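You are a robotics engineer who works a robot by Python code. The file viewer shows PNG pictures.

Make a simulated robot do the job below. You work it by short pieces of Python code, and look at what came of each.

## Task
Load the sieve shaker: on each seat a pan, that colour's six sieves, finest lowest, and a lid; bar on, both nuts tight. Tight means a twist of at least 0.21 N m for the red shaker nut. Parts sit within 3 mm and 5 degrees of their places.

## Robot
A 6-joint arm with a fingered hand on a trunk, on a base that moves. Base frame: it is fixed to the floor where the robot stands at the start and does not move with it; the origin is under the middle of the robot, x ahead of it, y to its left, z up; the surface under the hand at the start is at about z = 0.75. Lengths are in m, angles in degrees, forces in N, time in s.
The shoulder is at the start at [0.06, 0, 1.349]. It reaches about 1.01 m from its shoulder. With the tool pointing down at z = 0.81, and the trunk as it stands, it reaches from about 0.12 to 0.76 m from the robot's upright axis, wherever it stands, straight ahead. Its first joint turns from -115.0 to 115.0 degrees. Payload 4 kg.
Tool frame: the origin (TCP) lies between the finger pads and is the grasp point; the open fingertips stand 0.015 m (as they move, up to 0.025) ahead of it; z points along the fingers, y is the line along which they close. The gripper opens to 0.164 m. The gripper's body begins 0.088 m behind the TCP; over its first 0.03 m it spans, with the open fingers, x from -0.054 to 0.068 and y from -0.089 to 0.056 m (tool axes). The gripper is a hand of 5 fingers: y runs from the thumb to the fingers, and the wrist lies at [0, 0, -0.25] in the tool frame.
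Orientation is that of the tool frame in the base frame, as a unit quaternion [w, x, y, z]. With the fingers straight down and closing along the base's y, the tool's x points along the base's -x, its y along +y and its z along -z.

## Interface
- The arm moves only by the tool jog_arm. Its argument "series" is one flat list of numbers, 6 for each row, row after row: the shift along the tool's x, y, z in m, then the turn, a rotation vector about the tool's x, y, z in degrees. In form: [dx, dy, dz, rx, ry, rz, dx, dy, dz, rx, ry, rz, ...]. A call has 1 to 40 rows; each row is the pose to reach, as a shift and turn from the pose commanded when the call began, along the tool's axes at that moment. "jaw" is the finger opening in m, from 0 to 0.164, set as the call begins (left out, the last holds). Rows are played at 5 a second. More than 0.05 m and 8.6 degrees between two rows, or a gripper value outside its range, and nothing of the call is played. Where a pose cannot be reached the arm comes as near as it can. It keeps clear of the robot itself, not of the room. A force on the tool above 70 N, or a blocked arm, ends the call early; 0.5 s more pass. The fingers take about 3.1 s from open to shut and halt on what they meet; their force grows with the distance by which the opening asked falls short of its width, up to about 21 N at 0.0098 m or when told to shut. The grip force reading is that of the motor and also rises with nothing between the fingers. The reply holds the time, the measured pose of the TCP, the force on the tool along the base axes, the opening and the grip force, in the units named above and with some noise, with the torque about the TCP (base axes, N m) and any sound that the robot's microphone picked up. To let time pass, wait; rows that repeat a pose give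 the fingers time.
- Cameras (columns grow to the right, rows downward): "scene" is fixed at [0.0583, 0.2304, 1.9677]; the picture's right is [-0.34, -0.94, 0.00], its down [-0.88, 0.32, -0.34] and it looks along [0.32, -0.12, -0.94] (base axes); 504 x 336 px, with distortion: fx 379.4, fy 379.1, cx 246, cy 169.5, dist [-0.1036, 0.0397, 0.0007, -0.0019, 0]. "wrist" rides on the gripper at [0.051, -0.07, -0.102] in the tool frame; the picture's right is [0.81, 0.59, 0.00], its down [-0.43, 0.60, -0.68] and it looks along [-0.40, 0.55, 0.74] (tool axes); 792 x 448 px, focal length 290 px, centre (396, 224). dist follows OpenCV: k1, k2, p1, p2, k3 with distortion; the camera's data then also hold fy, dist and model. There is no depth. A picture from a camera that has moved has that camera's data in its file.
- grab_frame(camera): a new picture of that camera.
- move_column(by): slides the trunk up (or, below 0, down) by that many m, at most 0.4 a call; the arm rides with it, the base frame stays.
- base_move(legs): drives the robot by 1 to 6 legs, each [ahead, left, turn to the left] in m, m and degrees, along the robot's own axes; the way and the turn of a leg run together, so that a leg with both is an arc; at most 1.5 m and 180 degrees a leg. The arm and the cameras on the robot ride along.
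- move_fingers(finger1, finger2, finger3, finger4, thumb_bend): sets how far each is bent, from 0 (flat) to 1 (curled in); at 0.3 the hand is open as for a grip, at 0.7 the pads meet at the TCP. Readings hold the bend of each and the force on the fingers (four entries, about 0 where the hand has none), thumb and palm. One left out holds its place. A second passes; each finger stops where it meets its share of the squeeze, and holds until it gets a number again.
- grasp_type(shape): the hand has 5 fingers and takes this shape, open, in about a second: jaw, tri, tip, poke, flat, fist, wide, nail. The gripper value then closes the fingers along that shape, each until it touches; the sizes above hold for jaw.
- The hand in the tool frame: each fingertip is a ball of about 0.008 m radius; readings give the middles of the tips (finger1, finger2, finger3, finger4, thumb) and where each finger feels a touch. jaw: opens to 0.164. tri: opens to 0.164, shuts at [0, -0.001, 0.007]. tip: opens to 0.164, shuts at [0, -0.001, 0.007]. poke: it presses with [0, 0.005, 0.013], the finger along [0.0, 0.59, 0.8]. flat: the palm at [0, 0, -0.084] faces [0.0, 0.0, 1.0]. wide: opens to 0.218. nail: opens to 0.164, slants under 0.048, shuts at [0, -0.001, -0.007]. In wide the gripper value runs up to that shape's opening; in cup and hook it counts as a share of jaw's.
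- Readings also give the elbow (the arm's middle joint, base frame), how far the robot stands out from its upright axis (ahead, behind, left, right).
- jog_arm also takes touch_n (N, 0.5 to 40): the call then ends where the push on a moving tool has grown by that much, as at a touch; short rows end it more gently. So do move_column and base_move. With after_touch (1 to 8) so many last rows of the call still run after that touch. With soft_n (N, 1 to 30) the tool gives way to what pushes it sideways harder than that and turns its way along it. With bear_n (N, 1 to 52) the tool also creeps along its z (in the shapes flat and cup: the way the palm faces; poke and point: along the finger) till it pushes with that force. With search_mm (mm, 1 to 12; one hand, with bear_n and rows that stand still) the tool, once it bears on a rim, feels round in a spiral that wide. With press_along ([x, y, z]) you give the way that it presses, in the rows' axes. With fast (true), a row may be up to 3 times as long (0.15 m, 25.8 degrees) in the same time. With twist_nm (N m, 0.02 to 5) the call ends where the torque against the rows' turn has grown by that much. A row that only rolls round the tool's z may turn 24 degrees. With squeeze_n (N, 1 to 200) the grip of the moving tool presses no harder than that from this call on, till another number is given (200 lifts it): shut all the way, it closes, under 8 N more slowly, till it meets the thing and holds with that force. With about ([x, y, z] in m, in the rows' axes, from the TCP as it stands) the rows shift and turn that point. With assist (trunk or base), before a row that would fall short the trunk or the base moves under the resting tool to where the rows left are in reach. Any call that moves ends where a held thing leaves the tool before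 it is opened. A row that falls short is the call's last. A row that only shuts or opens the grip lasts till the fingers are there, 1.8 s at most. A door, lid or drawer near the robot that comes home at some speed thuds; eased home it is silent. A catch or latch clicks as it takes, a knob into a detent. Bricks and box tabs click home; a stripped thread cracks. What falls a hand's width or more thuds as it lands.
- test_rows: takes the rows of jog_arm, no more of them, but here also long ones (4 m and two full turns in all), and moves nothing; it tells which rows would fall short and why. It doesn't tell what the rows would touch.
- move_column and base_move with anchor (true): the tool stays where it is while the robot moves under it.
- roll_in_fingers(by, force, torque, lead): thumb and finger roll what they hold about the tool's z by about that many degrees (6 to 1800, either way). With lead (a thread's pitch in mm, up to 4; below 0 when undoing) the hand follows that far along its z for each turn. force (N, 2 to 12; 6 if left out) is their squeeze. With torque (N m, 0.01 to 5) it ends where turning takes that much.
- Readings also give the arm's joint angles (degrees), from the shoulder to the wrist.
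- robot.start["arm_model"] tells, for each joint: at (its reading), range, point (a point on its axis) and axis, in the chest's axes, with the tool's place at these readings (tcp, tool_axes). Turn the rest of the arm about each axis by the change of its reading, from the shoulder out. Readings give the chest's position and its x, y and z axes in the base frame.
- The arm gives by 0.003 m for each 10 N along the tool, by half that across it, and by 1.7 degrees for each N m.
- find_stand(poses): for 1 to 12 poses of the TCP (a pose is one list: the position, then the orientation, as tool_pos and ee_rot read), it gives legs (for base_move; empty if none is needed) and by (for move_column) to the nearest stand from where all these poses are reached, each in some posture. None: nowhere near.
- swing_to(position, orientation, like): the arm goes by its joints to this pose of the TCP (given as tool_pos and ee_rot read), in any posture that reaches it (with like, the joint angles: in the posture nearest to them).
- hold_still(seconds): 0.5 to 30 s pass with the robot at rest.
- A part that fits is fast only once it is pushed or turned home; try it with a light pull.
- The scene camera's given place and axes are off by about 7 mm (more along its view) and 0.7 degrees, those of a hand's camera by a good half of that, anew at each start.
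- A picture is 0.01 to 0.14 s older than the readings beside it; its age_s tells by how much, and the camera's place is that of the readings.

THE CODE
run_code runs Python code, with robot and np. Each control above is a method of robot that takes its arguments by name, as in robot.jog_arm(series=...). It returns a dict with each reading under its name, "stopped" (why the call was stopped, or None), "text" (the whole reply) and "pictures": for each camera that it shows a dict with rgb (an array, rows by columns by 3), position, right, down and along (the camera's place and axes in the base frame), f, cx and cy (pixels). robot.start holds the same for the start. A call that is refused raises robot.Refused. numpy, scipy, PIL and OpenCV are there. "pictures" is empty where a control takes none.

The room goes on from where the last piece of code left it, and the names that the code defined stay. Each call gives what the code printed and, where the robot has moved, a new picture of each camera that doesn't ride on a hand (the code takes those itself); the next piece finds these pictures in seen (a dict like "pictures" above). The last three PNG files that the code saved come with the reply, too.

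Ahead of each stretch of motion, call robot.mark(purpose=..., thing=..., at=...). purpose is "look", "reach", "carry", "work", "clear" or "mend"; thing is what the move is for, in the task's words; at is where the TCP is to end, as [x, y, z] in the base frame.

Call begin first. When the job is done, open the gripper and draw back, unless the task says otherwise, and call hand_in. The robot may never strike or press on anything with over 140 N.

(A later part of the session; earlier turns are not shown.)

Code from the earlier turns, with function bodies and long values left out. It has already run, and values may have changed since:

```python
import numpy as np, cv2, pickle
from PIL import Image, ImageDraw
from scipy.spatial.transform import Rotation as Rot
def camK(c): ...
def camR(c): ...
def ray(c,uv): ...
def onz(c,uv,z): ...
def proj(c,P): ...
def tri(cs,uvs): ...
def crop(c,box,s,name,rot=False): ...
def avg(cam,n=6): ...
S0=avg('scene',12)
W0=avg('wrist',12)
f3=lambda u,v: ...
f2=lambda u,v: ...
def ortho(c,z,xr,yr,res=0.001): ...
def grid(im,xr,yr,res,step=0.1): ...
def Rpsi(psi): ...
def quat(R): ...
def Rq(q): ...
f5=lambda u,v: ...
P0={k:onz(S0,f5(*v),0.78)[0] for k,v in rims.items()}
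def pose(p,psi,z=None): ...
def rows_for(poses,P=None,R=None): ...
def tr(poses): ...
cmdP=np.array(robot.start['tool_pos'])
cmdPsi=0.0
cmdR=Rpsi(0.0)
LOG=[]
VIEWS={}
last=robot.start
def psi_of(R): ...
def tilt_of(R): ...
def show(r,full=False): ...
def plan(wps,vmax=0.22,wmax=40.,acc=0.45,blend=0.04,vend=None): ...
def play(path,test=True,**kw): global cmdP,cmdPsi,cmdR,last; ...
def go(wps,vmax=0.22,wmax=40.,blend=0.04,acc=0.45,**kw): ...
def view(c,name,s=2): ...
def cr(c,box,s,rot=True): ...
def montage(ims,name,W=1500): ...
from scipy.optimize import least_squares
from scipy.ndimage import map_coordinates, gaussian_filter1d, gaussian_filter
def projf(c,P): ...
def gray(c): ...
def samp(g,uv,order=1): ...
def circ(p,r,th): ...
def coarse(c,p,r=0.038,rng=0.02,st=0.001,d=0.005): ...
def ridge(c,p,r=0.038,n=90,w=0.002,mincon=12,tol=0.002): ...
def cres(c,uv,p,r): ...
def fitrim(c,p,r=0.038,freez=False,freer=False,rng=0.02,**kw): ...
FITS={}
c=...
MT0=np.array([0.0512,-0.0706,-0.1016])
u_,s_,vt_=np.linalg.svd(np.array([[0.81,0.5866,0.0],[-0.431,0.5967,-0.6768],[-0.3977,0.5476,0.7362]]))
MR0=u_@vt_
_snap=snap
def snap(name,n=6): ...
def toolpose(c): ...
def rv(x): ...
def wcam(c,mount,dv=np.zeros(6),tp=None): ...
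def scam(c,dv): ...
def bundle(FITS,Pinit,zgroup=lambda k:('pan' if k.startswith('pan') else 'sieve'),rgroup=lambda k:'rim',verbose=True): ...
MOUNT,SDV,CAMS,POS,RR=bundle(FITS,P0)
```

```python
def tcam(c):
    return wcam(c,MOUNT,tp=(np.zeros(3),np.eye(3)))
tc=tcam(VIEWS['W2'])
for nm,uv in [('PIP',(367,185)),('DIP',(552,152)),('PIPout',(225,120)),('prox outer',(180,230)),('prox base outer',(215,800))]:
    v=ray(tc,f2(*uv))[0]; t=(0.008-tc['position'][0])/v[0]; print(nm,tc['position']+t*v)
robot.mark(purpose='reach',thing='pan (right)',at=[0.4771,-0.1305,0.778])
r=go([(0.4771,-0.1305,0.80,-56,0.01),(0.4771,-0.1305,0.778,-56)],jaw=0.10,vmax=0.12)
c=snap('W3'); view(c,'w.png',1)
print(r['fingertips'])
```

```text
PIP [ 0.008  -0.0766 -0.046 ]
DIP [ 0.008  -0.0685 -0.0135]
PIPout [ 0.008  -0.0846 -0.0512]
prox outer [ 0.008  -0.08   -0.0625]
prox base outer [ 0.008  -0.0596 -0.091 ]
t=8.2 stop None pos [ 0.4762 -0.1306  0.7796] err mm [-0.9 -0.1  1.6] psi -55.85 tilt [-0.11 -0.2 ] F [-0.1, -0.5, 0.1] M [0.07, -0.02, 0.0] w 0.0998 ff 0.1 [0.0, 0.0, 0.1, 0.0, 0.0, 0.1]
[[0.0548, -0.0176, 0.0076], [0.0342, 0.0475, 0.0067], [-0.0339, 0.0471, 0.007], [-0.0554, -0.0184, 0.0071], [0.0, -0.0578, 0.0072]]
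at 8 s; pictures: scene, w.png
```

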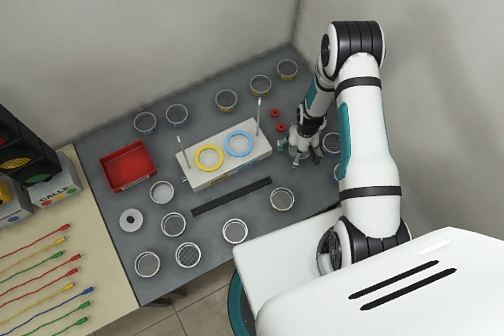

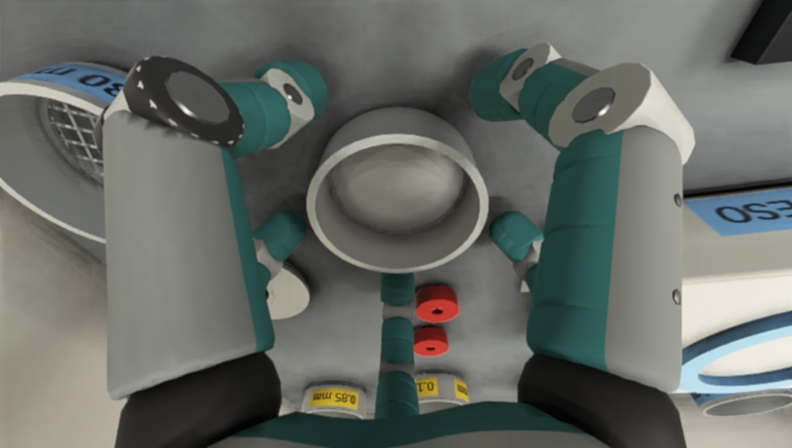

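```python
def grip(jaw=0.0,n=1,**kw):
    global last
    r=robot.jog_arm(series=[0.]*6*n,jaw=jaw,**kw); last=r; LOG.append({k:v for k,v in r.items() if k!='pictures'}); show(r); return r
def tipcircle(r):
    T=np.array(r['fingertips']); s=least_squares(lambda x:np.hypot(T[:,0]-x[0],T[:,1]-x[1])-x[2],[0,0,0.047]); return s.x,s.fun
r=grip(0.0,squeeze_n=12)
print(r['text']); print(tipcircle(r))
c=snap('W4'); view(c,'w.png',1)
tc=tcam(c)
```

```text
t=9.7 stop None pos [ 0.4761 -0.1307  0.7793] err mm [-1.  -0.2  1.3] psi -55.85 tilt [-0.11 -0.2 ] F [-0.2, -1.0, -0.4] M [0.0, 0.01, -0.01] w 0.0713 ff 12.3 [7.2, 7.4, 7.3, 6.9, 8.2, 0.0]
clock: 9.7
tool_pos: [0.4761, -0.1307, 0.7793]
ee_rot: [0.0, 0.468, 0.883, -0.002]
contact_force: [-0.2, -1.0, -0.4]
mean force: [0.21, 0.01, -0.05]
moment: [0.0, 0.01, -0.01]
width: 0.0713
finger_force: 12.3
shape: jaw
bend: [0.53, 0.52, 0.52, 0.53, 0.53]
finger forces: [7.2, 7.4, 7.3, 6.9, 8.2, 0.0]
fingertips: [[0.0418, -0.013, 0.007], [0.0267, 0.0359, 0.0072], [-0.0258, 0.0367, 0.0068], [-0.0412, -0.0129, 0.0054], [0.0004, -0.0432, 0.0065]]
touch: [[0.0358, -0.0132, 0.0073], [0.0225, 0.0312, 0.0072], [-0.0243, 0.0325, 0.0067], [-0.0358, -0.0102, 0.006], [0.0004, -0.0379, 0.0071]]
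joint angles: [17.4, 71.3, 0.0, 101.7, -0.8, 7.0, -50.7]
elbow: [0.3917, -0.1035, 1.4282]
joints allow a turn about the tool's z of: [220.0, -120.0]
trunk travel left (down, up): [-0.877, 0.113]
robot x, y, heading: [-0.0033, 0.0024, 0.1]
stands out: [0.557, 0.308, 0.308, 0.308]
chest position: [0.0019, 0.0005, 1.3491]
chest axes: [[1.0, 0.0, -0.0018], [0.0, 1.0, -0.0002], [0.0018, 0.0002, 1.0]]
(array([0.0002, 0.001 , 0.0439]), array([-0.0001, -0.0001,  0.0002, -0.0003,  0.0002]))
at 10 s; pictures: scene, w.png
```

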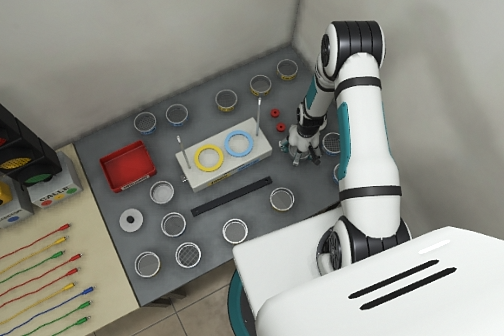

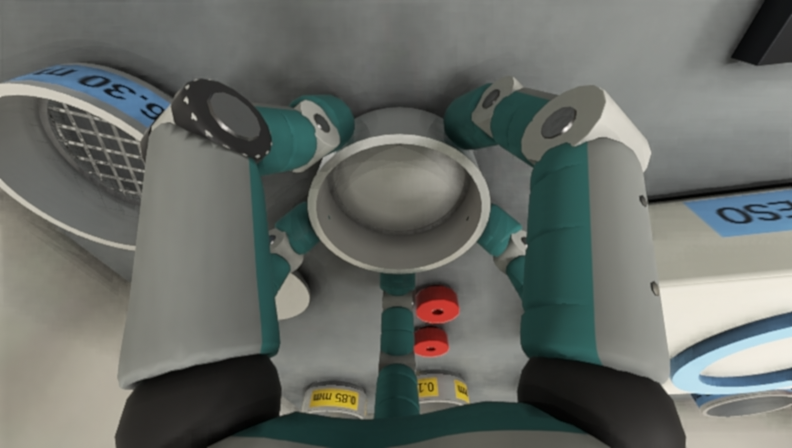

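```python
def held(c,z0=-0.004,r=0.0374,**kw):
    tc=tcam(c); f=fitrim(tc,[0,0,z0],r=r,freez=True,rng=0.006,**kw); return f
for v in ['W3','W4']:
    f=held(VIEWS[v]); print(v,f['p'],f['n'],f['rms'],f['w'])
for v in ['W3']:
    cc=wcam(VIEWS[v],MOUNT); f=fitrim(cc,POS['panR'],r=0.0374,freer=True,rng=0.004); FITS[v,'panR']=f; print(f['p'],f['r'])
xr,yr=(0.46,0.65),(-0.06,0.32)
ims=[grid(ortho(CAMS[v],0.807,xr,yr,0.0005),xr,yr,0.0005,0.05) for v in ['S0','W0','W1','W2']]
montage(ims,'m.png',1530)
```

```text
W3 [-0.0002  0.0001 -0.0046] 88 0.10571608141427428 0.0036939558786988898
W4 [ 0.0004  0.0003 -0.0051] 84 0.1493677026576391 0.0037209958349046055
[ 0.4765 -0.1309  0.7832] 0.03744603530861036
at 10 s; pictures: m.png
```

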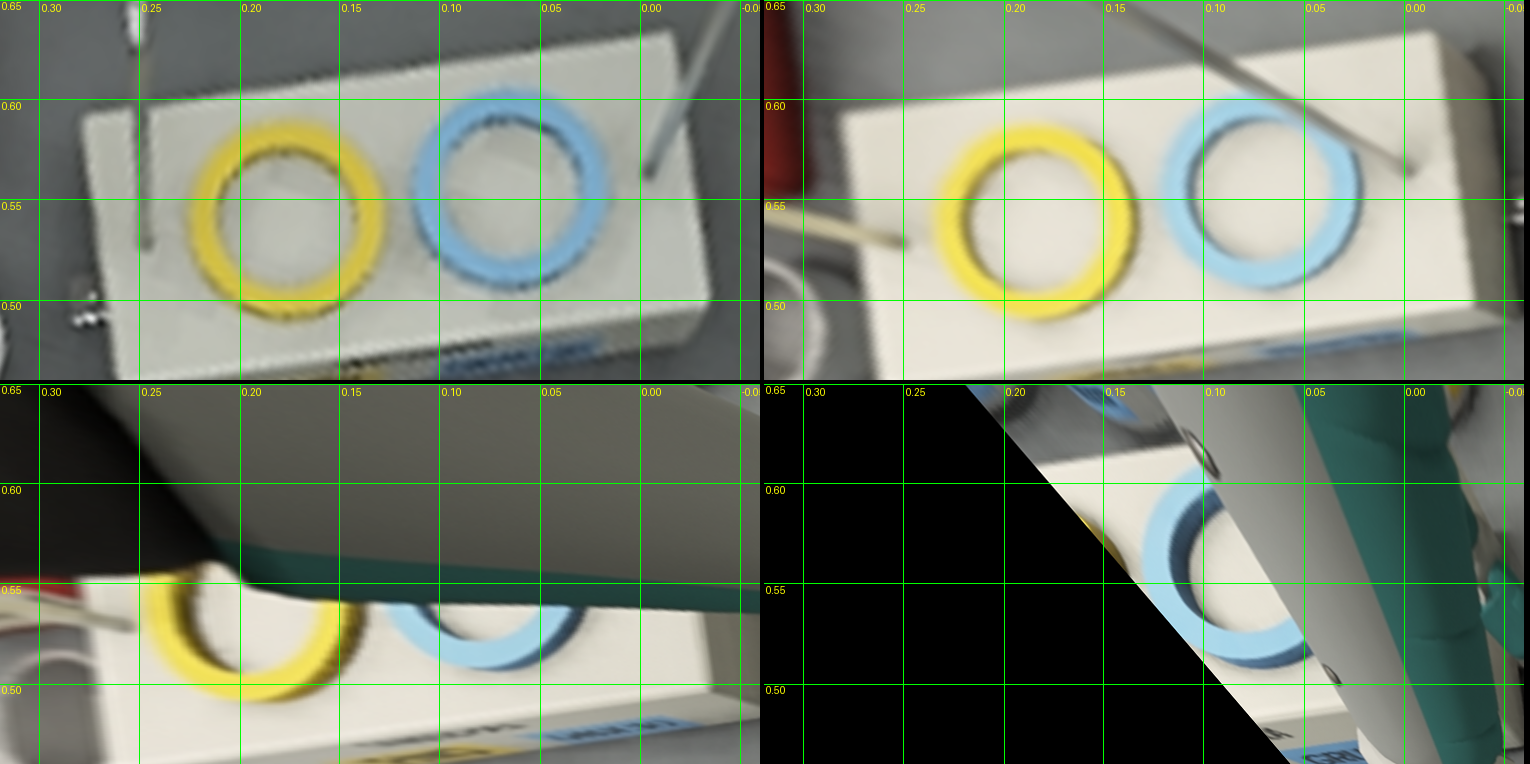

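```python
def colorcam(cc,p,r):
    th=np.linspace(0,2*np.pi,90,endpoint=False); uv=projf(cc,circ(p,r,th))
    cols=np.stack([samp(cc['rgb'][...,j].astype(float),uv) for j in range(3)],-1); cols=cols[~np.isnan(cols[:,0])]
    cols=cols[(cols.max(1)-cols.min(1)>35)&(cols.max(1)>150)]
    top=np.median(cols,0); d=dict(cc); d['g']=np.clip(70-np.linalg.norm(cc['rgb']-top,axis=2),0,60)*2; return d
seat0={'seatB':np.array([0.554,0.066,0.814]),'seatY':np.array([0.538,0.177,0.814])}
for v in ['S0','W0','W1','W2']:
    for k,p in seat0.items():
        try:
            cc=colorcam(CAMS[v],p,0.0425); f=fitrim(cc,p,r=0.0425,rng=0,w=0.0068,tol=0.004)
        except Exception as e: f=None
        if f: FITS[v,k]=f; print(v,k,f['p'],f['w'],f['n'],f['rms'])
Pi=dict(POS); Pi.update(seat0)
zg=lambda k:k[:3] if k[:3] in('pan','sea') else 'sieve'
rg=lambda k:'seat' if k.startswith('seat') else 'rim'
MOUNT,SDV,CAMS,POS,RR=bundle(FITS,Pi,zg,rg)
for k,a,b in [('rodRtop',(849,291),(848,560)),('rodLtop',(440,482),(1043,690)),('rodRbot',(835,477),(829,352)),('rodLbot',(498,640),(978,487))]:
    print(k,*tri([CAMS['S0'],CAMS['W0']],[f5(*a),f2(*b)]))
```

```text
S0 seatB [0.5551 0.0658 0.814 ] 0.012458719959565002 90 0.2463398906622931
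S0 seatY [0.5382 0.1772 0.814 ] 0.011515596415374084 90 0.24612893553296467
W0 seatB [0.5541 0.0684 0.814 ] 0.011987528450542042 74 0.24544316611904485
W0 seatY [0.5376 0.1786 0.814 ] 0.010024295303734599 84 0.3811162459358483
W1 seatB [0.5549 0.0698 0.814 ] 0.012189080093934794 31 0.15634757081870637
W1 seatY [0.5392 0.1803 0.814 ] 0.010310446554888433 45 0.11737696003215176
W2 seatB [0.5557 0.0688 0.814 ] 0.012147913917701663 38 0.12365715456535968
numpy/_core/fromnumeric.py:3860: RuntimeWarning: Mean of empty slice.
  return _methods._mean(a, axis=axis, dtype=dtype,
numpy/_core/_methods.py:136: RuntimeWarning: invalid value encountered in divide
  ret = um.true_divide(
rms 0.13063815952753527 mount mm [-1.3513  1.9034  1.5789] +- [0.4932 0.5035 3.0068] deg [-0.1925 -0.3703  0.0731] [ 0.0002 -0.2746 -0.277 ]
scene [-12.5355   3.5332   9.9818] [-0.5324 -0.4914 -0.3853] r {'rim': np.float64(0.0373979524640764), 'seat': np.float64(0.04169860556740465)} -0.00012940176896671023 z sd [3.0677 3.0574 3.0681]
W0 [ 0.1   0.36 -0.16] [ 0.05  0.01 -0.  ]
W1 [ 0.01 -0.22  0.06] [ 0.03  0.   -0.04]
W2 [-0.43 -0.38  0.15] [-0.07  0.04  0.03]
W3 [ 0.35  0.23 -0.1 ] [0.02 0.01 0.  ]
Bf1 [0.7607 0.3461 0.783 ] [2.44 1.86]
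Bf2 [0.7528 0.2302 0.783 ] [1.93 1.67]
Bn1 [0.2618 0.3396 0.783 ] [2.35 1.5 ]
Bn2 [0.3705 0.3547 0.783 ] [2.4 1.3]
Br1 [ 0.4561 -0.2513  0.783 ] [0.58 0.47]
Br2 [ 0.339  -0.2397  0.783 ] [0.72 0.81]
Yf1 [0.7499 0.0437 0.783 ] [1.2  1.48]
Yf2 [ 0.7674 -0.0974  0.783 ] [0.83 1.49]
Yf3 [ 0.7999 -0.2185  0.783 ] [0.89 1.63]
Yn1 [ 0.33   -0.0048  0.783 ] [0.85 0.78]
Yn2 [0.2829 0.1759 0.783 ] [1.63 1.17]
Yn3 [0.2769 0.4682 0.783 ] [2.93 1.71]
panL [0.4875 0.3601 0.7833] [2.41 1.24]
panR [ 0.4768 -0.1304  0.7833] [0.43 0.42]
seatB [0.5532 0.0668 0.8157] [1.14 0.78]
seatY [0.5372 0.1768 0.8157] [1.61 0.92]
rodRtop [ 0.5626 -0.0042  1.0472] [array([0. , 0.1]), array([-0.2,  0.2])]
rodLtop [0.5265 0.2475 1.0478] [array([0.1, 0.2]), array([-0.2,  0.2])]
rodRbot [ 0.5634 -0.0036  0.8078] [array([-0.2, -0.3]), array([ 0.5, -0.5])]
rodLbot [0.5261 0.2478 0.8111] [array([-0.1, -0.2]), array([ 0.2, -0.2])]
at 10 s; pictures: none, as the robot has not moved
```

```python
tc=tcam(VIEWS['W4'])
for nm,uv in [('PIP',(231,113)),('DIP',(322,122)),('PIPout',(180,85)),('prox base outer',(120,380))]:
    v=ray(tc,uv)[0]; t=(0.008-tc['position'][0])/v[0]; print(nm,tc['position']+t*v)
def overlay(c,polys,box,s,name=None):
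    I=cr(c,box,s,False); d=ImageDraw.Draw(I)
    for P,col in polys:
        uv=(projf(c,np.array(P))+0.5-np.array(box[:2]))*s
        d.line([tuple(u) for u in uv],fill=col)
    if name: I.save(name)
    return I
th=np.linspace(0,2*np.pi,60)
Sc=CAMS['S0']; tp=np.array(robot.start['tool_pos'])
ax=np.array([0.451,0.8925,0]); e1=np.array([0.8925,-0.451,0]); w=tp+[0,0,0.25]
pl=[(circ(tp+[0,0,0.17],0.04,th),'red'),(circ(tp+[0,0,0.11],0.056,th),'yellow'),([w,w+ax*0.05],'lime'),([w+ax*0.05+0.045*(np.cos(t)*e1+np.sin(t)*np.array([0,0,1])) for t in th],'lime'),(circ(tp+[-0.051,-0.07,0.102],0.02,th),'cyan')]
a=overlay(Sc,pl,(300,0,430,125),6)
S1=avg('scene',6); S1c=scam(S1,SDV); S1c['g']=None; tp=np.array(last['tool_pos']); w=tp+[0,0,0.25]; ax=np.array([0.299,0.954,0]); e1=np.array([0.954,-0.299,0])
pl=[(circ(tp+[0,0,0.17],0.04,th),'red'),(circ(tp+[0,0,0.11],0.056,th),'yellow'),([w-ax*0.05,w+ax*0.05],'lime'),([w+ax*0.05+0.045*(np.cos(t)*e1+np.sin(t)*np.array([0,0,1])) for t in th],'lime')]
b=overlay(S1c,pl,(270,50,380,180),6)
montage([a,b],'m.png')
```

```text
PIP [ 0.008  -0.0693 -0.0408]
DIP [ 0.008  -0.0511 -0.0115]
PIPout [ 0.008  -0.0776 -0.0448]
prox base outer [ 0.008  -0.0594 -0.0892]
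at 10 s; pictures: m.png
```

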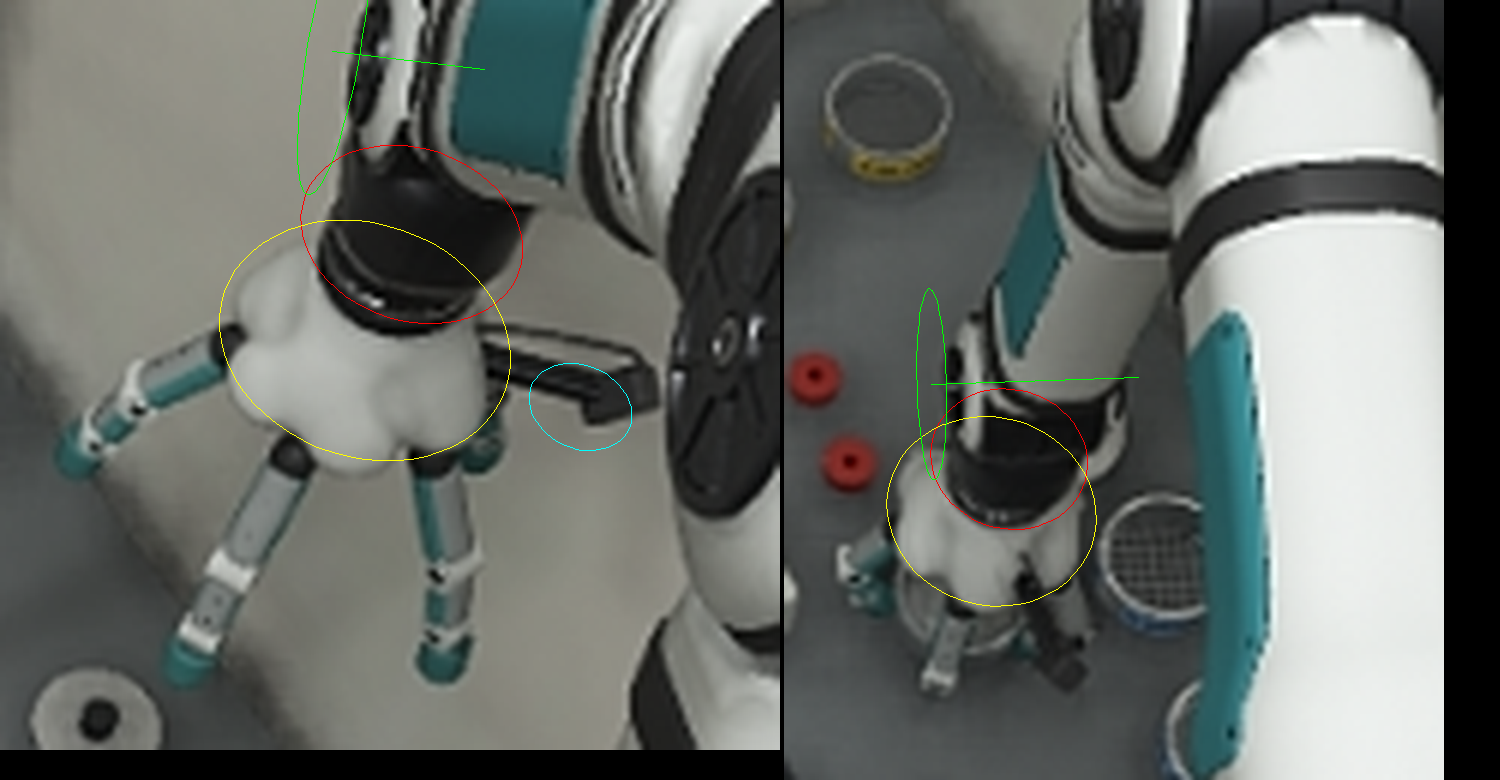

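```python
Sc=CAMS['S0']
for nm,uv in [('corner',(875,135)),('back-left',(222,430)),('right-front',(1140,520)),('front-left',(420,920)),('back mid',(560,272))]:
    print(nm,onz(Sc,f3(*uv),0.75)[0])
for nm,uv,z in [('lidR',(1130,405),0.759),('lidL',(206,901),0.759),('nut1',(926,362),0.765),('nut2',(955,434),0.765),('barR',(885,702),0.758),('barL',(535,857),0.758),('tray1',(50,597),0.785),('tray2',(255,503),0.785),('tray3',(332,650),0.785),('tray4',(128,750),0.785),('box1',(427,573),.807),('box2',(817,386),.807),('box3',(910,547),.807),('box4',(520,742),.807)]:
    print(nm,onz(Sc,f5(*uv),z)[0])
# exact commanded pose by dithering test_rows (rounded to 1 mm)
def tipsat(d,rvv=(0,0,0)):
    return np.array(robot.test_rows(series=[float(x) for x in list(d)+list(rvv)])['fingertips at the last pose, as now bent (base frame)'])
T=np.mean([tipsat([0,0,-0.02-0.0001*i]) +np.array([0,0,-0.02-0.0001*i]) for i in range(10)],0)
print(T); print(cmdP+np.array(last['fingertips'])@cmdR.T)
```

```text
corner [ 0.9167 -0.2905  0.75  ]
back-left [0.7861 0.6146 0.75  ]
right-front [ 0.3034 -0.3695  0.75  ]
front-left [0.165  0.5304 0.75  ]
back mid [0.8538 0.1669 0.75  ]
lidR [ 0.5648 -0.2363  0.759 ]
lidL [0.4373 0.4845 0.759 ]
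nut1 [ 0.6451 -0.1078  0.765 ]
nut2 [ 0.5835 -0.1054  0.765 ]
barR [0.4137 0.0145 0.758 ]
barL [0.3921 0.271  0.758 ]
tray1 [0.6729 0.5291 0.785 ]
tray2 [0.6924 0.3774 0.785 ]
tray3 [0.5679 0.3556 0.785 ]
tray4 [0.5463 0.5032 0.785 ]
box1 [0.5897 0.2784 0.807 ]
box2 [ 0.6325 -0.0172  0.807 ]
box3 [ 0.4962 -0.0328  0.807 ]
box4 [0.4546 0.2554 0.807 ]
[[ 0.442  -0.103   0.7712]
 [ 0.491  -0.089   0.7712]
 [ 0.521  -0.132   0.7712]
 [ 0.488  -0.172   0.7722]
 [ 0.44   -0.155   0.7712]]
[[ 0.4429 -0.1031  0.771 ]
 [ 0.4919 -0.0883  0.7708]
 [ 0.522  -0.1314  0.7712]
 [ 0.4894 -0.1719  0.7726]
 [ 0.4411 -0.1543  0.7715]]
at 10 s; pictures: scene
```

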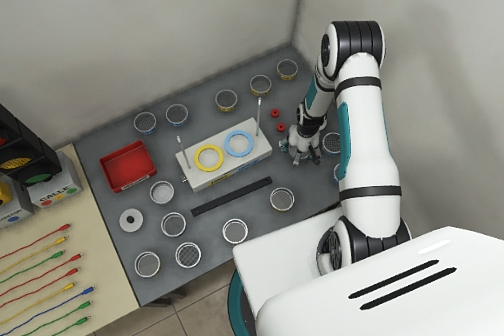

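```python
def resync(verbose=True):
    global cmdP,cmdR,cmdPsi
    rng=np.random.default_rng(0); D=[];Rs=[];Y=[]
    for i in range(10):
        d=rng.uniform(-0.25,0.25,3); a=Rot.random(random_state=i).as_rotvec(degrees=True)
        D.append(d); Rs.append(Rot.from_rotvec(a,degrees=True).as_matrix()); Y.append(tipsat(d,a))
    P_=np.array(last['tool_pos']); R_=Rq(last['ee_rot'])
    def f(x):
        R=rv(x[3:6])@R_; T=x[6:].reshape(5,3)
        return np.concatenate([(P_+x[:3]+(d+T@Q.T)@R.T-y).ravel() for d,Q,y in zip(D,Rs,Y)])*1e3
    s=least_squares(f,np.r_[np.zeros(6),np.ravel(last['fingertips'])],x_scale=0.001)
    p=P_+s.x[:3]; R=rv(s.x[3:6])@R_; a=psi_of(R); a+=360*np.round((cmdPsi-a)/360)
    if verbose: print('resync d mm',np.round((p-cmdP)*1e3,2),'dpsi %.2f'%(a-cmdPsi),'tilt',np.round(tilt_of(R),2),'rms %.2f'%np.sqrt(np.mean(s.fun**2)))
    cmdP,cmdR,cmdPsi=p,R,a
    return s.x[6:].reshape(5,3)
print(resync())
RODS={'R':np.array([0.5632,-0.004]),'L':np.array([0.5266,0.2476])}; RODTOP=1.052
AX=np.array([-0.1443,0.9895,0]); FW=np.array([0.9895,0.1443,0]); MID=np.array([0.545,0.1218,0])
OBJ={k:(POS[k][:2].copy(),0.040,0.784) for k in P0}
OBJ.update(lidR=(np.array([0.5648,-0.2363]),0.04,0.78),lidL=(np.array([0.4373,0.4845]),0.04,0.78),nut1=(np.array([0.6451,-0.1078]),0.017,0.768),nut2=(np.array([0.5835,-0.1054]),0.017,0.768))
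OBJ['stackB']=(POS['seatB'][:2].copy(),0.048,0.816); OBJ['stackY']=(POS['seatY'][:2].copy(),0.048,0.816)
BOXES={'shaker':(MID[:2],FW[:2],0.069,0.149,0.808),'tray':(np.array([0.62,0.441]),FW[:2],0.066,0.078,0.787),'bar':(np.array([0.403,0.143]),np.array([0.9965,0.084]),0.013,0.145,0.76)}
def sd_cyl(P,c,r,top):
    a=np.linalg.norm(P[:,:2]-c,axis=1)-r; b=P[:,2]-top
    return np.where((a>0)&(b>0),np.hypot(a,b),np.maximum(a,b))
def sd_box(P,c,u,hu,hv,top):
    d=P[:,:2]-c; q=np.c_[abs(d@u)-hu,abs(d@np.array([-u[1],u[0]]))-hv,P[:,2]-top]
    return np.linalg.norm(np.maximum(q,0),axis=1)+np.minimum(q.max(1),0)
def seg(a,b,r,n): return np.c_[np.linspace(a,b,n),np.linspace(*(r if np.ndim(r) else (r,r)),n)]
FANG=np.radians([-18,54,126,198,270])
def handmodel(rt,load=None):
    S=[]
    for i,a in enumerate(FANG):
        r_=rt[i] if np.ndim(rt) else rt
        pip=np.interp(r_,[0.008,0.044,0.0656,0.09,0.12],[0.045,0.0693,0.0766,0.0745,0.085]); zp=np.interp(r_,[0.008,0.044,0.0656,0.09],[-0.033,-0.041,-0.046,-0.044])
        dip=np.interp(r_,[0.008,0.044,0.0656,0.09,0.12],[0.02,0.0511,0.0685,0.087,0.11])
        e=np.array([np.cos(a),np.sin(a),0]); z=np.array([0,0,1.])
        S+=[seg(e*0.048-0.09*z,e*pip+zp*z,0.0115,7),seg(e*pip+zp*z,e*dip-0.012*z,0.010,5),seg(e*dip-0.012*z,e*r_+0.007*z,0.0085,3)]
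    S.append(seg([0,0,-0.11],[0,0,-0.125],0.056,2)); S.append(seg([0,0,-0.15],[0,0,-0.25],(0.04,0.052),6))
    S.append(seg([0.03,-0.04,-0.125],[0.057,-0.078,-0.115],0.018,5))
    if load is not None: S.append(load)
    return np.vstack(S)
t_=np.linspace(0,2*np.pi,24,endpoint=False)
LOAD=np.vstack([np.c_[0.037*np.cos(t_),0.037*np.sin(t_),np.full(24,z),np.full(24,0.003)] for z in (-0.002,0.012,0.026)])
def forearm(p,sh):
    w=p+[0,0,0.25]; d=w-sh; L=min(np.linalg.norm(d),0.7605); h=np.r_[d[:2],0]/np.linalg.norm(d[:2]); el=np.arctan2(d[2],d@h)
    b=np.arccos(np.clip((L*L+0.406**2-0.355**2)/(2*L*0.406),-1,1)); dirn=h*np.cos(el-b)+np.array([0,0,1])*np.sin(el-b)
    return seg(w,w-dirn*0.406,(0.048,0.06),14)
def clearance(path,rt,load=None,skip=(),sh=None,sub=4,n=5):
    H=handmodel(rt,load); best={}
    sh=np.array(last['chest position'])+[0.0587,0,0] if sh is None else np.array(sh)
    Q=np.array([np.r_[cmdP,cmdPsi]]+[np.r_[p,a] for p,a in path]) if not isinstance(path,np.ndarray) else path
    for s in np.linspace(0,len(Q)-1,(len(Q)-1)*sub+1):
        q=np.array([np.interp(s,np.arange(len(Q)),Q[:,j]) for j in range(4)])
        S=np.vstack([np.c_[q[:3]+H[:,:3]@Rpsi(q[3]).T,H[:,3]],forearm(q[:3],sh)]); P=S[:,:3]
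        ds={'rod'+k:sd_cyl(P,c,0.0045,RODTOP) for k,c in RODS.items()}
        ds.update({k:sd_cyl(P,*o) for k,o in OBJ.items() if k not in skip}); ds.update({k:sd_box(P,*o) for k,o in BOXES.items() if k not in skip})
        ds['wallB']=(np.array([0.9167,-0.2905])-P[:,:2])@FW[:2]; ds['wallR']=(P[:,:2]-np.array([0.9167,-0.2905]))@AX[:2]
        for k,d in ds.items():
            d=d-S[:,3]; i=d.argmin()
            if k not in best or d[i]<best[k][0]: best[k]=(d[i],s,i)
    o=sorted(best.items(),key=lambda kv:kv[1][0])[:n]
    print('rows',len(Q)-1,'clear:',', '.join('%s %.0fmm@%.1f#%d'%(k,v[0]*1e3,v[1],v[2]) for k,v in o))
    return o[0][1][0]
sB=POS['seatB']; sY=POS['seatY']
def sp(c,f,a,z): 
    p=np.r_[c[:2],z]+f*FW+a*AX; return tuple(p)
wps=[(0.4768,-0.1304,0.845,-56,0.04),sp(sB,-0.125,-0.075,0.87)+(-42,0.06),sp(sB,-0.03,0.02,0.875)+(-28,0.03),sp(sB,0,0,0.862)+(-28,)]
path=plan(wps); clearance(path,0.044,LOAD,skip=('panR',))
```

```text
resync d mm [-1.18 -0.27  0.2 ] dpsi -0.01 tilt [-0.01  0.  ] rms 0.28
[[ 0.0422 -0.013   0.0071]
 [ 0.026   0.036   0.0071]
 [-0.0261  0.0371  0.0071]
 [-0.041  -0.013   0.0061]
 [ 0.0001 -0.0431  0.0069]]
rows 11 clear: rodR 1mm@7.8#51, stackB 17mm@11.0#136, shaker 21mm@0.0#21, Br1 28mm@0.0#55, stackY 29mm@9.5#140
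at 10 s; pictures: scene
```

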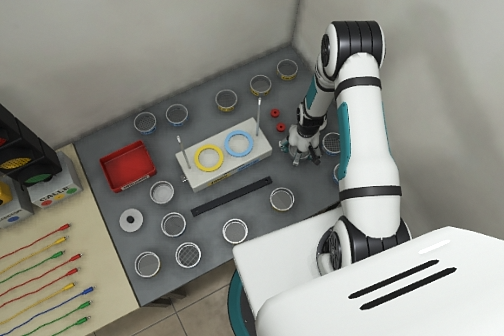

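```python
for wps in ([(0.4768,-0.1304,0.85,-56,0.05),sp(sB,-0.125,-0.05,0.875)+(-46,0.06),sp(sB,-0.025,0.035,0.875)+(-30,0.03),sp(sB,0,0,0.865)+(-28,)],
            [(0.4768,-0.1304,0.85,-56,0.05),sp(sB,-0.11,0.0,0.875)+(-44,0.07),sp(sB,-0.015,0.03,0.875)+(-30,0.03),sp(sB,0,0,0.865)+(-28,)],
            [(0.4768,-0.1304,0.85,-56,0.05),sp(sB,-0.10,0.02,0.875)+(-44,0.08),sp(sB,-0.01,0.025,0.875)+(-30,0.03),sp(sB,0,0,0.865)+(-28,)]):
    path=plan(wps); clearance(path,0.044,LOAD,skip=('panR',))
for a in (-20,-24,-28,-32,-36,-40):
    clearance(np.array([np.r_[sp(sB,0,0,0.838),a]]*2),0.044,skip=('panR','stackB'),n=2);clearance(np.array([np.r_[sp(sB,0,0,0.838),a]]*2),0.058,skip=('panR','stackB'),n=2)
```

```text
rows 12 clear: rodR 11mm@12.0#75, stackB 20mm@12.0#136, shaker 21mm@0.0#21, stackY 27mm@10.0#140, Br1 28mm@0.0#55
rows 12 clear: rodR 11mm@12.0#75, stackB 20mm@12.0#136, shaker 21mm@0.0#21, stackY 27mm@10.0#140, Br1 28mm@0.0#55
rows 12 clear: rodR 11mm@12.0#75, stackB 20mm@12.0#136, shaker 21mm@0.0#21, Br1 28mm@0.0#55, stackY 28mm@10.2#140
rows 1 clear: rodR 11mm@0.0#75, shaker 14mm@0.0#14
rows 1 clear: stackY 8mm@0.0#29, rodR 11mm@0.0#75
rows 1 clear: rodR 11mm@0.0#75, shaker 14mm@0.0#14
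rows 1 clear: stackY 7mm@0.0#29, rodR 11mm@0.0#75
rows 1 clear: rodR 11mm@0.0#75, shaker 14mm@0.0#14
rows 1 clear: stackY 7mm@0.0#29, rodR 11mm@0.0#75
rows 1 clear: rodR 11mm@0.0#75, shaker 14mm@0.0#14
rows 1 clear: stackY 7mm@0.0#29, rodR 11mm@0.0#75
rows 1 clear: rodR 11mm@0.0#75, shaker 14mm@0.0#14
rows 1 clear: stackY 8mm@0.0#29, rodR 11mm@0.0#75
rows 1 clear: rodR 11mm@0.0#75, shaker 14mm@0.0#14
rows 1 clear: stackY 8mm@0.0#29, rodR 11mm@0.0#75
at 10 s; pictures: none, as the robot has not moved
```

```python
wps=[(cmdP[0],cmdP[1],0.85,-56,0.05),sp(sB,-0.12,-0.025,0.875)+(-48,0.06),sp(sB,-0.02,0.032,0.875)+(-36,0.03),sp(sB,0,0,0.862)+(-34,)]
path=plan(wps); m=clearance(path,0.044,LOAD,skip=('panR',)); assert m>0.008
robot.mark(purpose='carry',thing='pan to the blue seat',at=[float(sB[0]),float(sB[1]),0.838])
r=play(path); OBJ.pop('panR')
c=snap('W5'); view(c,'w.png',2)
f=held(c); print(f['p'],f['n'],f['rms'],tipcircle(r)[0])
```

```text
rows 12 clear: rodR 11mm@12.0#75, stackB 17mm@12.0#136, shaker 21mm@0.0#21, stackY 26mm@10.0#140, Br1 28mm@0.0#55
t=12.7 stop None pos [0.5516 0.0659 0.8612] err mm [-1.6 -0.9 -0.8] psi -34.08 tilt [ 0.08 -0.14] F [0.1, -0.8, -1.5] M [-0.02, -0.04, -0.01] w 0.0705 ff 12.5 [10.4, 11.0, 10.8, 10.3, 11.7, 0.1]
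[ 0.0007  0.0007 -0.0054] 76 0.18929219547029077 [-0.0004  0.0013  0.0438]
at 13 s; pictures: scene, w.png
```

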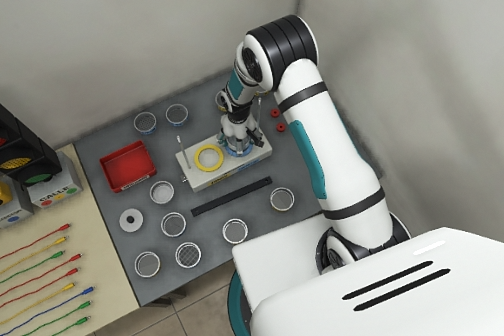

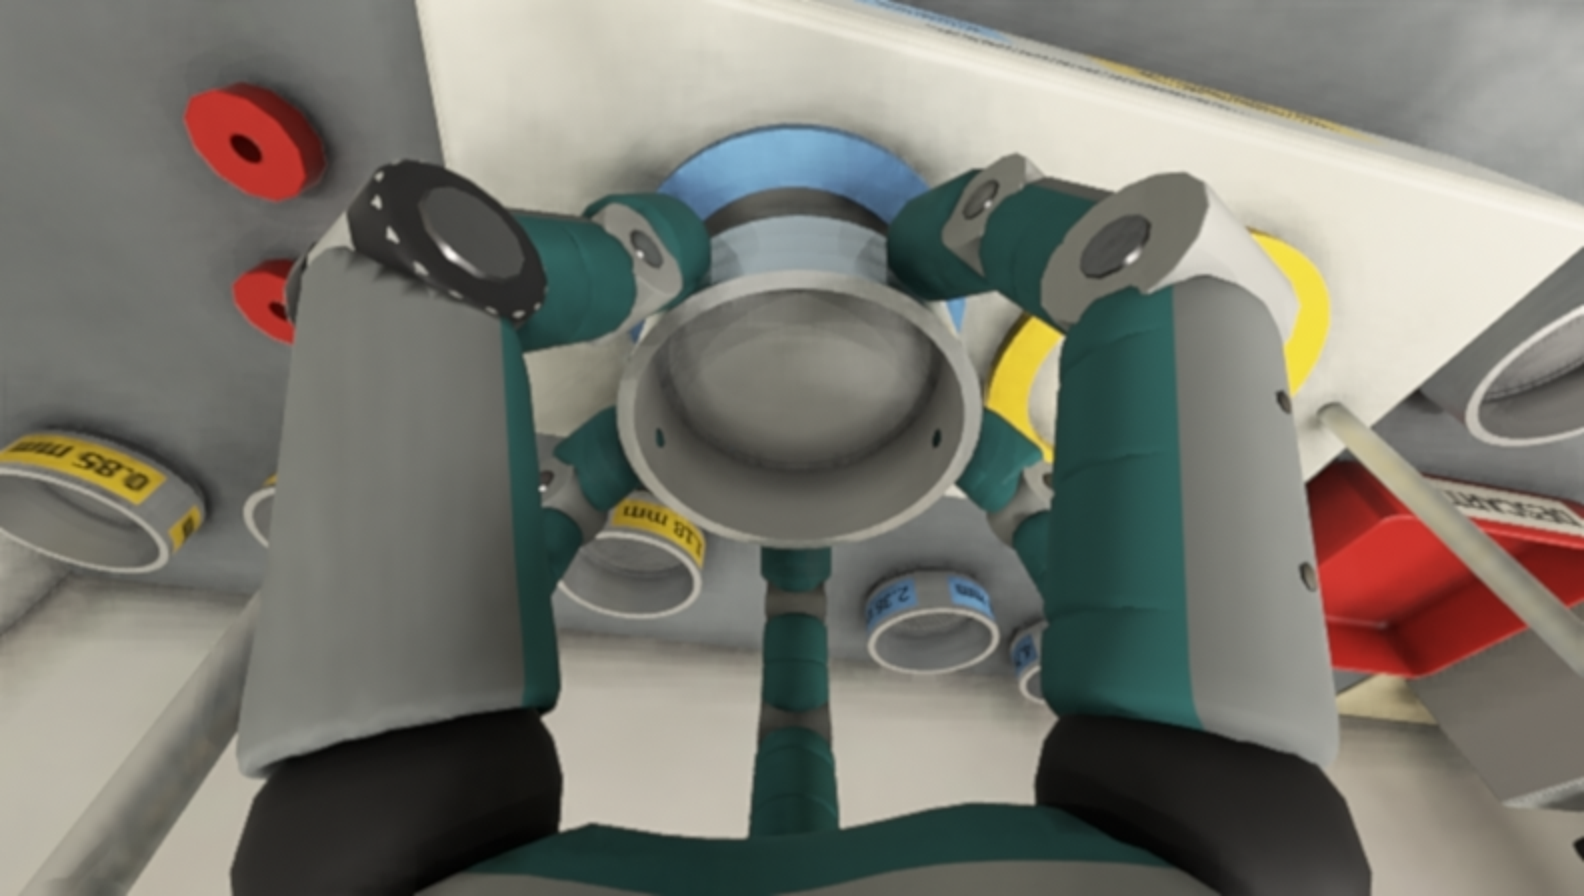

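```python
def addview(v,keys,rng=0.006,minn=25):
    cc=wcam(VIEWS[v],MOUNT)
    for k in keys:
        p=POS[k]; q=camR(cc)@(p-cc['position'])
        if q[2]<0.03: continue
        u=projf(cc,p)
        if not(-40<u[0]<832 and -40<u[1]<488): continue
        try:
            if k.startswith('seat'):
                f=fitrim(colorcam(cc,p,0.0417),p,r=0.0417,rng=0,w=0.006,tol=0.003)
            else: f=fitrim(cc,p,r=0.0374,rng=rng)
        except Exception as e: f=None
        if f and f['n']>=minn and f['rms']<0.35 and np.linalg.norm(f['p']-p)<0.008:
            FITS[v,k]=f; print(v,k,'d mm',np.round((f['p']-p)[:2]*1e3,1),'n',f['n'],'rms %.2f'%f['rms'])
import warnings; warnings.filterwarnings('ignore')
addview('W5',[k for k in POS if k!='panR'],minn=12)
MOUNT,SDV,CAMS,POS,RR=bundle(FITS,POS,zg,rg)
cc=CAMS['W5']; th=np.linspace(0,2*np.pi,120)
pl=[(circ(POS[k],r,th),'red') for k in('seatB','seatY') for r in (0.0357,0.0477)]
overlay(cc,pl,(290,40,700,280),3.5,'m.png')
f=held(VIEWS['W5']); p,R=cc['tp']; print('pan centre',p+R@f['p'],'tool',p,'seat',POS['seatB'])
```

```text
W5 Bf2 d mm [ 0.1 -0.2] n 90 rms 0.07
W5 Yf1 d mm [-0.6 -0.4] n 70 rms 0.09
W5 Yf3 d mm [-1.4  0.1] n 63 rms 0.06
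W5 panL d mm [-0.1 -0.4] n 40 rms 0.07
W5 seatB d mm [-1.3 -0.6] n 13 rms 0.14
rms 0.1328970863090553 mount mm [-1.47    2.0656  1.3777] +- [0.4593 0.4608 2.9502] deg [-0.1701 -0.3981 -0.0764] [-0.0001 -0.2816 -0.0838]
scene [-14.4549   0.8581   8.4228] [-0.4878 -0.56   -0.2231] r {'rim': np.float64(0.03736595842526016), 'seat': np.float64(0.041671864822675445)} -0.00013698920400795163 z sd [2.9933 2.9854 2.9935]
W0 [ 0.    0.47 -0.36] [ 0.06 -0.03 -0.02]
W1 [ 0.09 -0.34 -0.02] [ 0.04  0.02 -0.04]
W2 [-0.54 -0.51  0.11] [-0.05 -0.01  0.02]
W3 [ 0.21  0.08 -0.09] [ 0.03 -0.01 -0.  ]
W5 [0.24 0.28 0.33] [-0.06  0.09  0.05]
Bf1 [0.7593 0.3463 0.7833] [1.34 1.2 ]
Bf2 [0.7517 0.2305 0.7833] [1.08 1.01]
Bn1 [0.2608 0.3383 0.7833] [1.29 1.11]
Bn2 [0.3693 0.3537 0.7833] [1.29 1.04]
Br1 [ 0.4563 -0.2513  0.7833] [0.49 0.47]
Br2 [ 0.3394 -0.2399  0.7833] [0.66 0.7 ]
Yf1 [0.7493 0.0443 0.7833] [0.75 0.82]
Yf2 [ 0.7671 -0.0967  0.7833] [0.66 0.81]
Yf3 [ 0.8001 -0.2177  0.7833] [0.74 0.88]
Yn1 [ 0.3298 -0.0054  0.7833] [0.58 0.6 ]
Yn2 [0.2823 0.1749 0.7833] [0.94 0.86]
Yn3 [0.2755 0.4669 0.7833] [1.58 1.31]
panL [0.4864 0.3594 0.7835] [1.26 0.99]
panR [ 0.4767 -0.1304  0.7835] [0.4 0.4]
seatB [0.5523 0.0665 0.8161] [0.65 0.56]
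seatY [0.5362 0.1764 0.8161] [0.88 0.71]
pan centre [0.5521 0.0679 0.8678] tool [0.5523 0.0667 0.8622] seat [0.5523 0.0665 0.8161]
at 13 s; pictures: m.png
```

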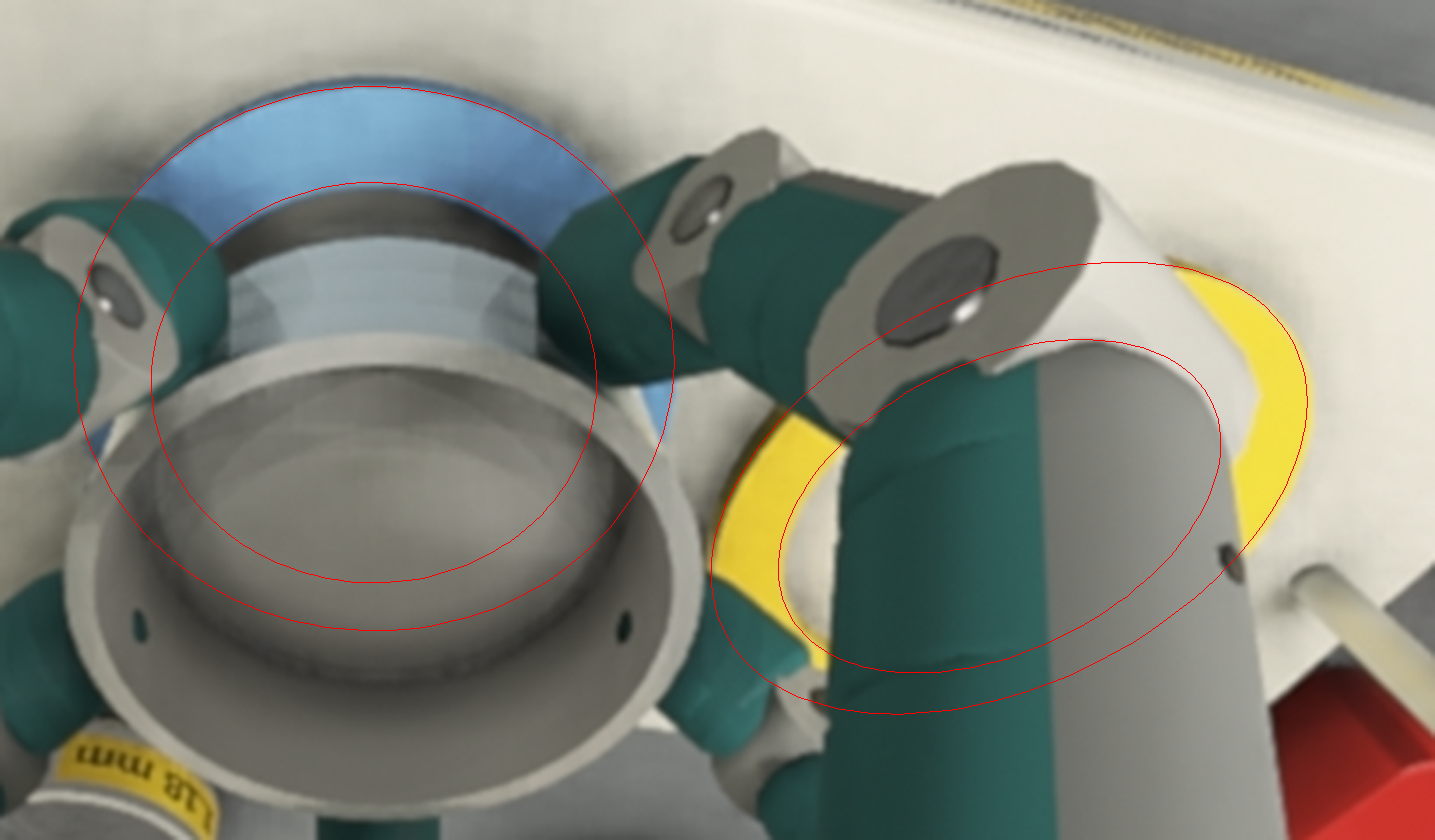

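```python
def lower(xy,z1,z2,touch=4,step1=0.005,step2=0.0015,psi=None,**kw):
    """down to z1 (centring on the way), then slowly to z2, ending at a touch"""
    psi=cmdPsi if psi is None else psi
    n1=max(1,int(np.ceil((cmdP[2]-z1)/step1))); path=[]
    for i in range(1,n1+1):
        s=min(1,i/max(1,n1-1)); path.append((np.r_[cmdP[:2]+(np.array(xy)-cmdP[:2])*s,cmdP[2]+(z1-cmdP[2])*i/n1],cmdPsi+(psi-cmdPsi)*s))
    n2=max(1,int(np.ceil((z1-z2)/step2)))
    path+=[(np.r_[xy,z1+(z2-z1)*i/n2],psi) for i in range(1,n2+1)]
    r=play(path,touch_n=touch,**kw); resync(); return r
xy=cmdP[:2]+(POS['seatB']-(p+R@f['p']))[:2]
r=lower(xy,0.847,0.835)
c=snap('W6'); view(c,'w.png',1); f=held(c); print(f['p'],f['n'],f['rms'],cmdP)
```

```text
t=15.8 stop stopped in row 13: the force on the tool changed by as much as was asked; the commanded pose now lies on the row's line, as far along as the tool got pos [0.5527 0.0653 0.8376] err mm [-0.6 -0.1  2.6] psi -34.08 tilt [-0.03 -0.11] F [-1.4, 0.5, 0.6] M [-0.02, 0.09, -0.01] w 0.0706 ff 12.2 [11.4, 11.1, 10.6, 10.4, 12.3, 0.1]
STOPPED clock: 15.8
tool_pos: [0.5527, 0.0653, 0.8376]
ee_rot: [0.0, 0.293, 0.956, -0.001]
contact_force: [-1.4, 0.5, 0.6]
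moment: [-0.02, 0.09, -0.01]
width: 0.0706
finger_force: 12.2
shape: jaw
bend: [0.53, 0.53, 0.52, 0.53, 0.53]
finger forces: [11.4, 11.1, 10.6, 10.4, 12.3, 0.1]
fingertips: [[0.0407, -0.0138, 0.0061], [0.026, 0.0362, 0.006], [-0.0266, 0.0369, 0.006], [-0.0412, -0.0129, 0.0054], [0.0004, -0.0432, 0.0065]]
touch: [[0.0352, -0.0127, 0.0055], [0.0229, 0.0314, 0.0065], [-0.0227, 0.0334, 0.0059], [-0.036, -0.0116, 0.0058], [0.0006, -0.0375, 0.0078]]
joint angles: [-7.6, 65.1, 0.0, 97.4, -0.3, 17.5, -48.1]
elbow: [0.389, 0.0462, 1.4629]
joints allow a turn about the tool's z of: [220.0, -120.0]
trunk travel left (down, up): [-0.877, 0.113]
robot x, y, heading: [-0.0033, 0.0024, 0.1]
stands out: [0.632, 0.308, 0.308, 0.308]
chest position: [0.0014, 0.0009, 1.349]
chest axes: [[1.0, 0.0, -0.0017], [0.0, 1.0, -0.0012], [0.0017, 0.0012, 1.0]]
stopped in row 13: the force on the tool changed by as much as was asked; the commanded pose now lies on the row's line, as far along as the tool got
resync d mm [-0.09  0.03  2.73] dpsi -0.01 tilt [-0.01 -0.02] rms 0.27
[ 0.0008  0.0008 -0.0055] 71 0.19255530916786945 [0.5532 0.0654 0.8377]
at 16 s; pictures: scene, w.png
```

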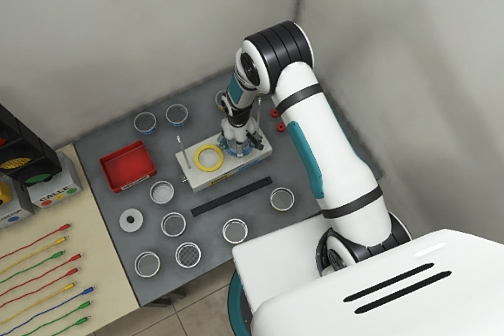

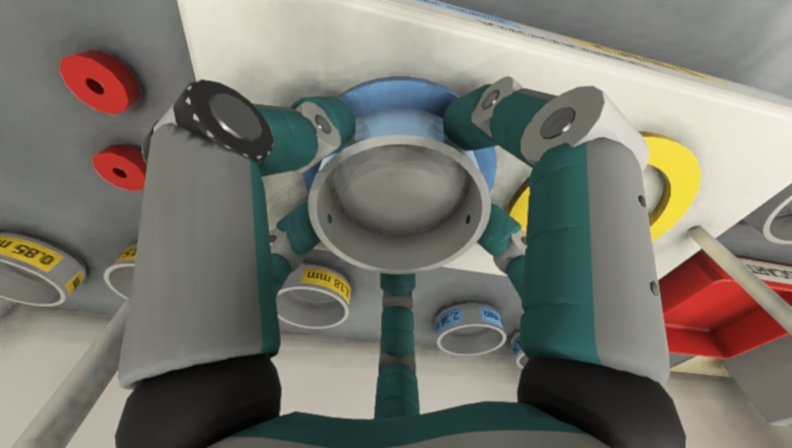

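```python
robot.mark(purpose='clear',thing='pan on the blue seat',at=[float(cmdP[0]),float(cmdP[1]),0.885])
r=grip(0.098)
c=snap('W7'); f=held(c); cc=wcam(c,MOUNT); p,R=cc['tp']; print(f['p'],f['n'],f['rms'],p+R@f['p'])
OBJ['stackB']=(POS['seatB'][:2].copy(),0.04,0.844)
sB=POS['seatB']; sY=POS['seatY']; pL=POS['panL']
wps=[(cmdP[0],cmdP[1],0.885,cmdPsi,0.015),sp(sB,-0.02,0.04,0.89)+(-28,0.03),sp(sY,-0.13,0.05,0.885)+(5,0.07),(pL[0]-0.04,pL[1],0.86,26,0.03),(pL[0],pL[1],0.835,30)]
path=plan(wps); m=clearance(path,0.057,skip=())
clearance(np.array([[pL[0],pL[1],0.835,30],[pL[0],pL[1],0.778,30]]),0.057,skip=())
cr(c,(280,50,520,290),4,False).save('m.png')
```

```text
t=17.1 stop None pos [0.5537 0.0672 0.838 ] err mm [0.5 1.8 0.3] psi -34.08 tilt [ 0.08 -0.14] F [-0.4, 0.5, 0.0] M [-0.01, -0.01, 0.0] w 0.0975 ff 0.0 [0.1, 0.1, 0.0, 0.0, 0.1, 0.0]
[ 0.0011 -0.0004 -0.0053] 69 0.23779873456117626 [0.5527 0.0668 0.8429]
rows 14 clear: stackB 7mm@0.0#14, stackY 8mm@0.0#29, rodR 10mm@0.0#75, shaker 14mm@0.0#14, rodL 19mm@8.5#51
rows 1 clear: tray 7mm@1.0#56, panL 7mm@1.0#59, Bn2 17mm@1.0#26, shaker 18mm@1.0#66, rodL 30mm@0.0#87
at 17 s; pictures: scene, m.png
```

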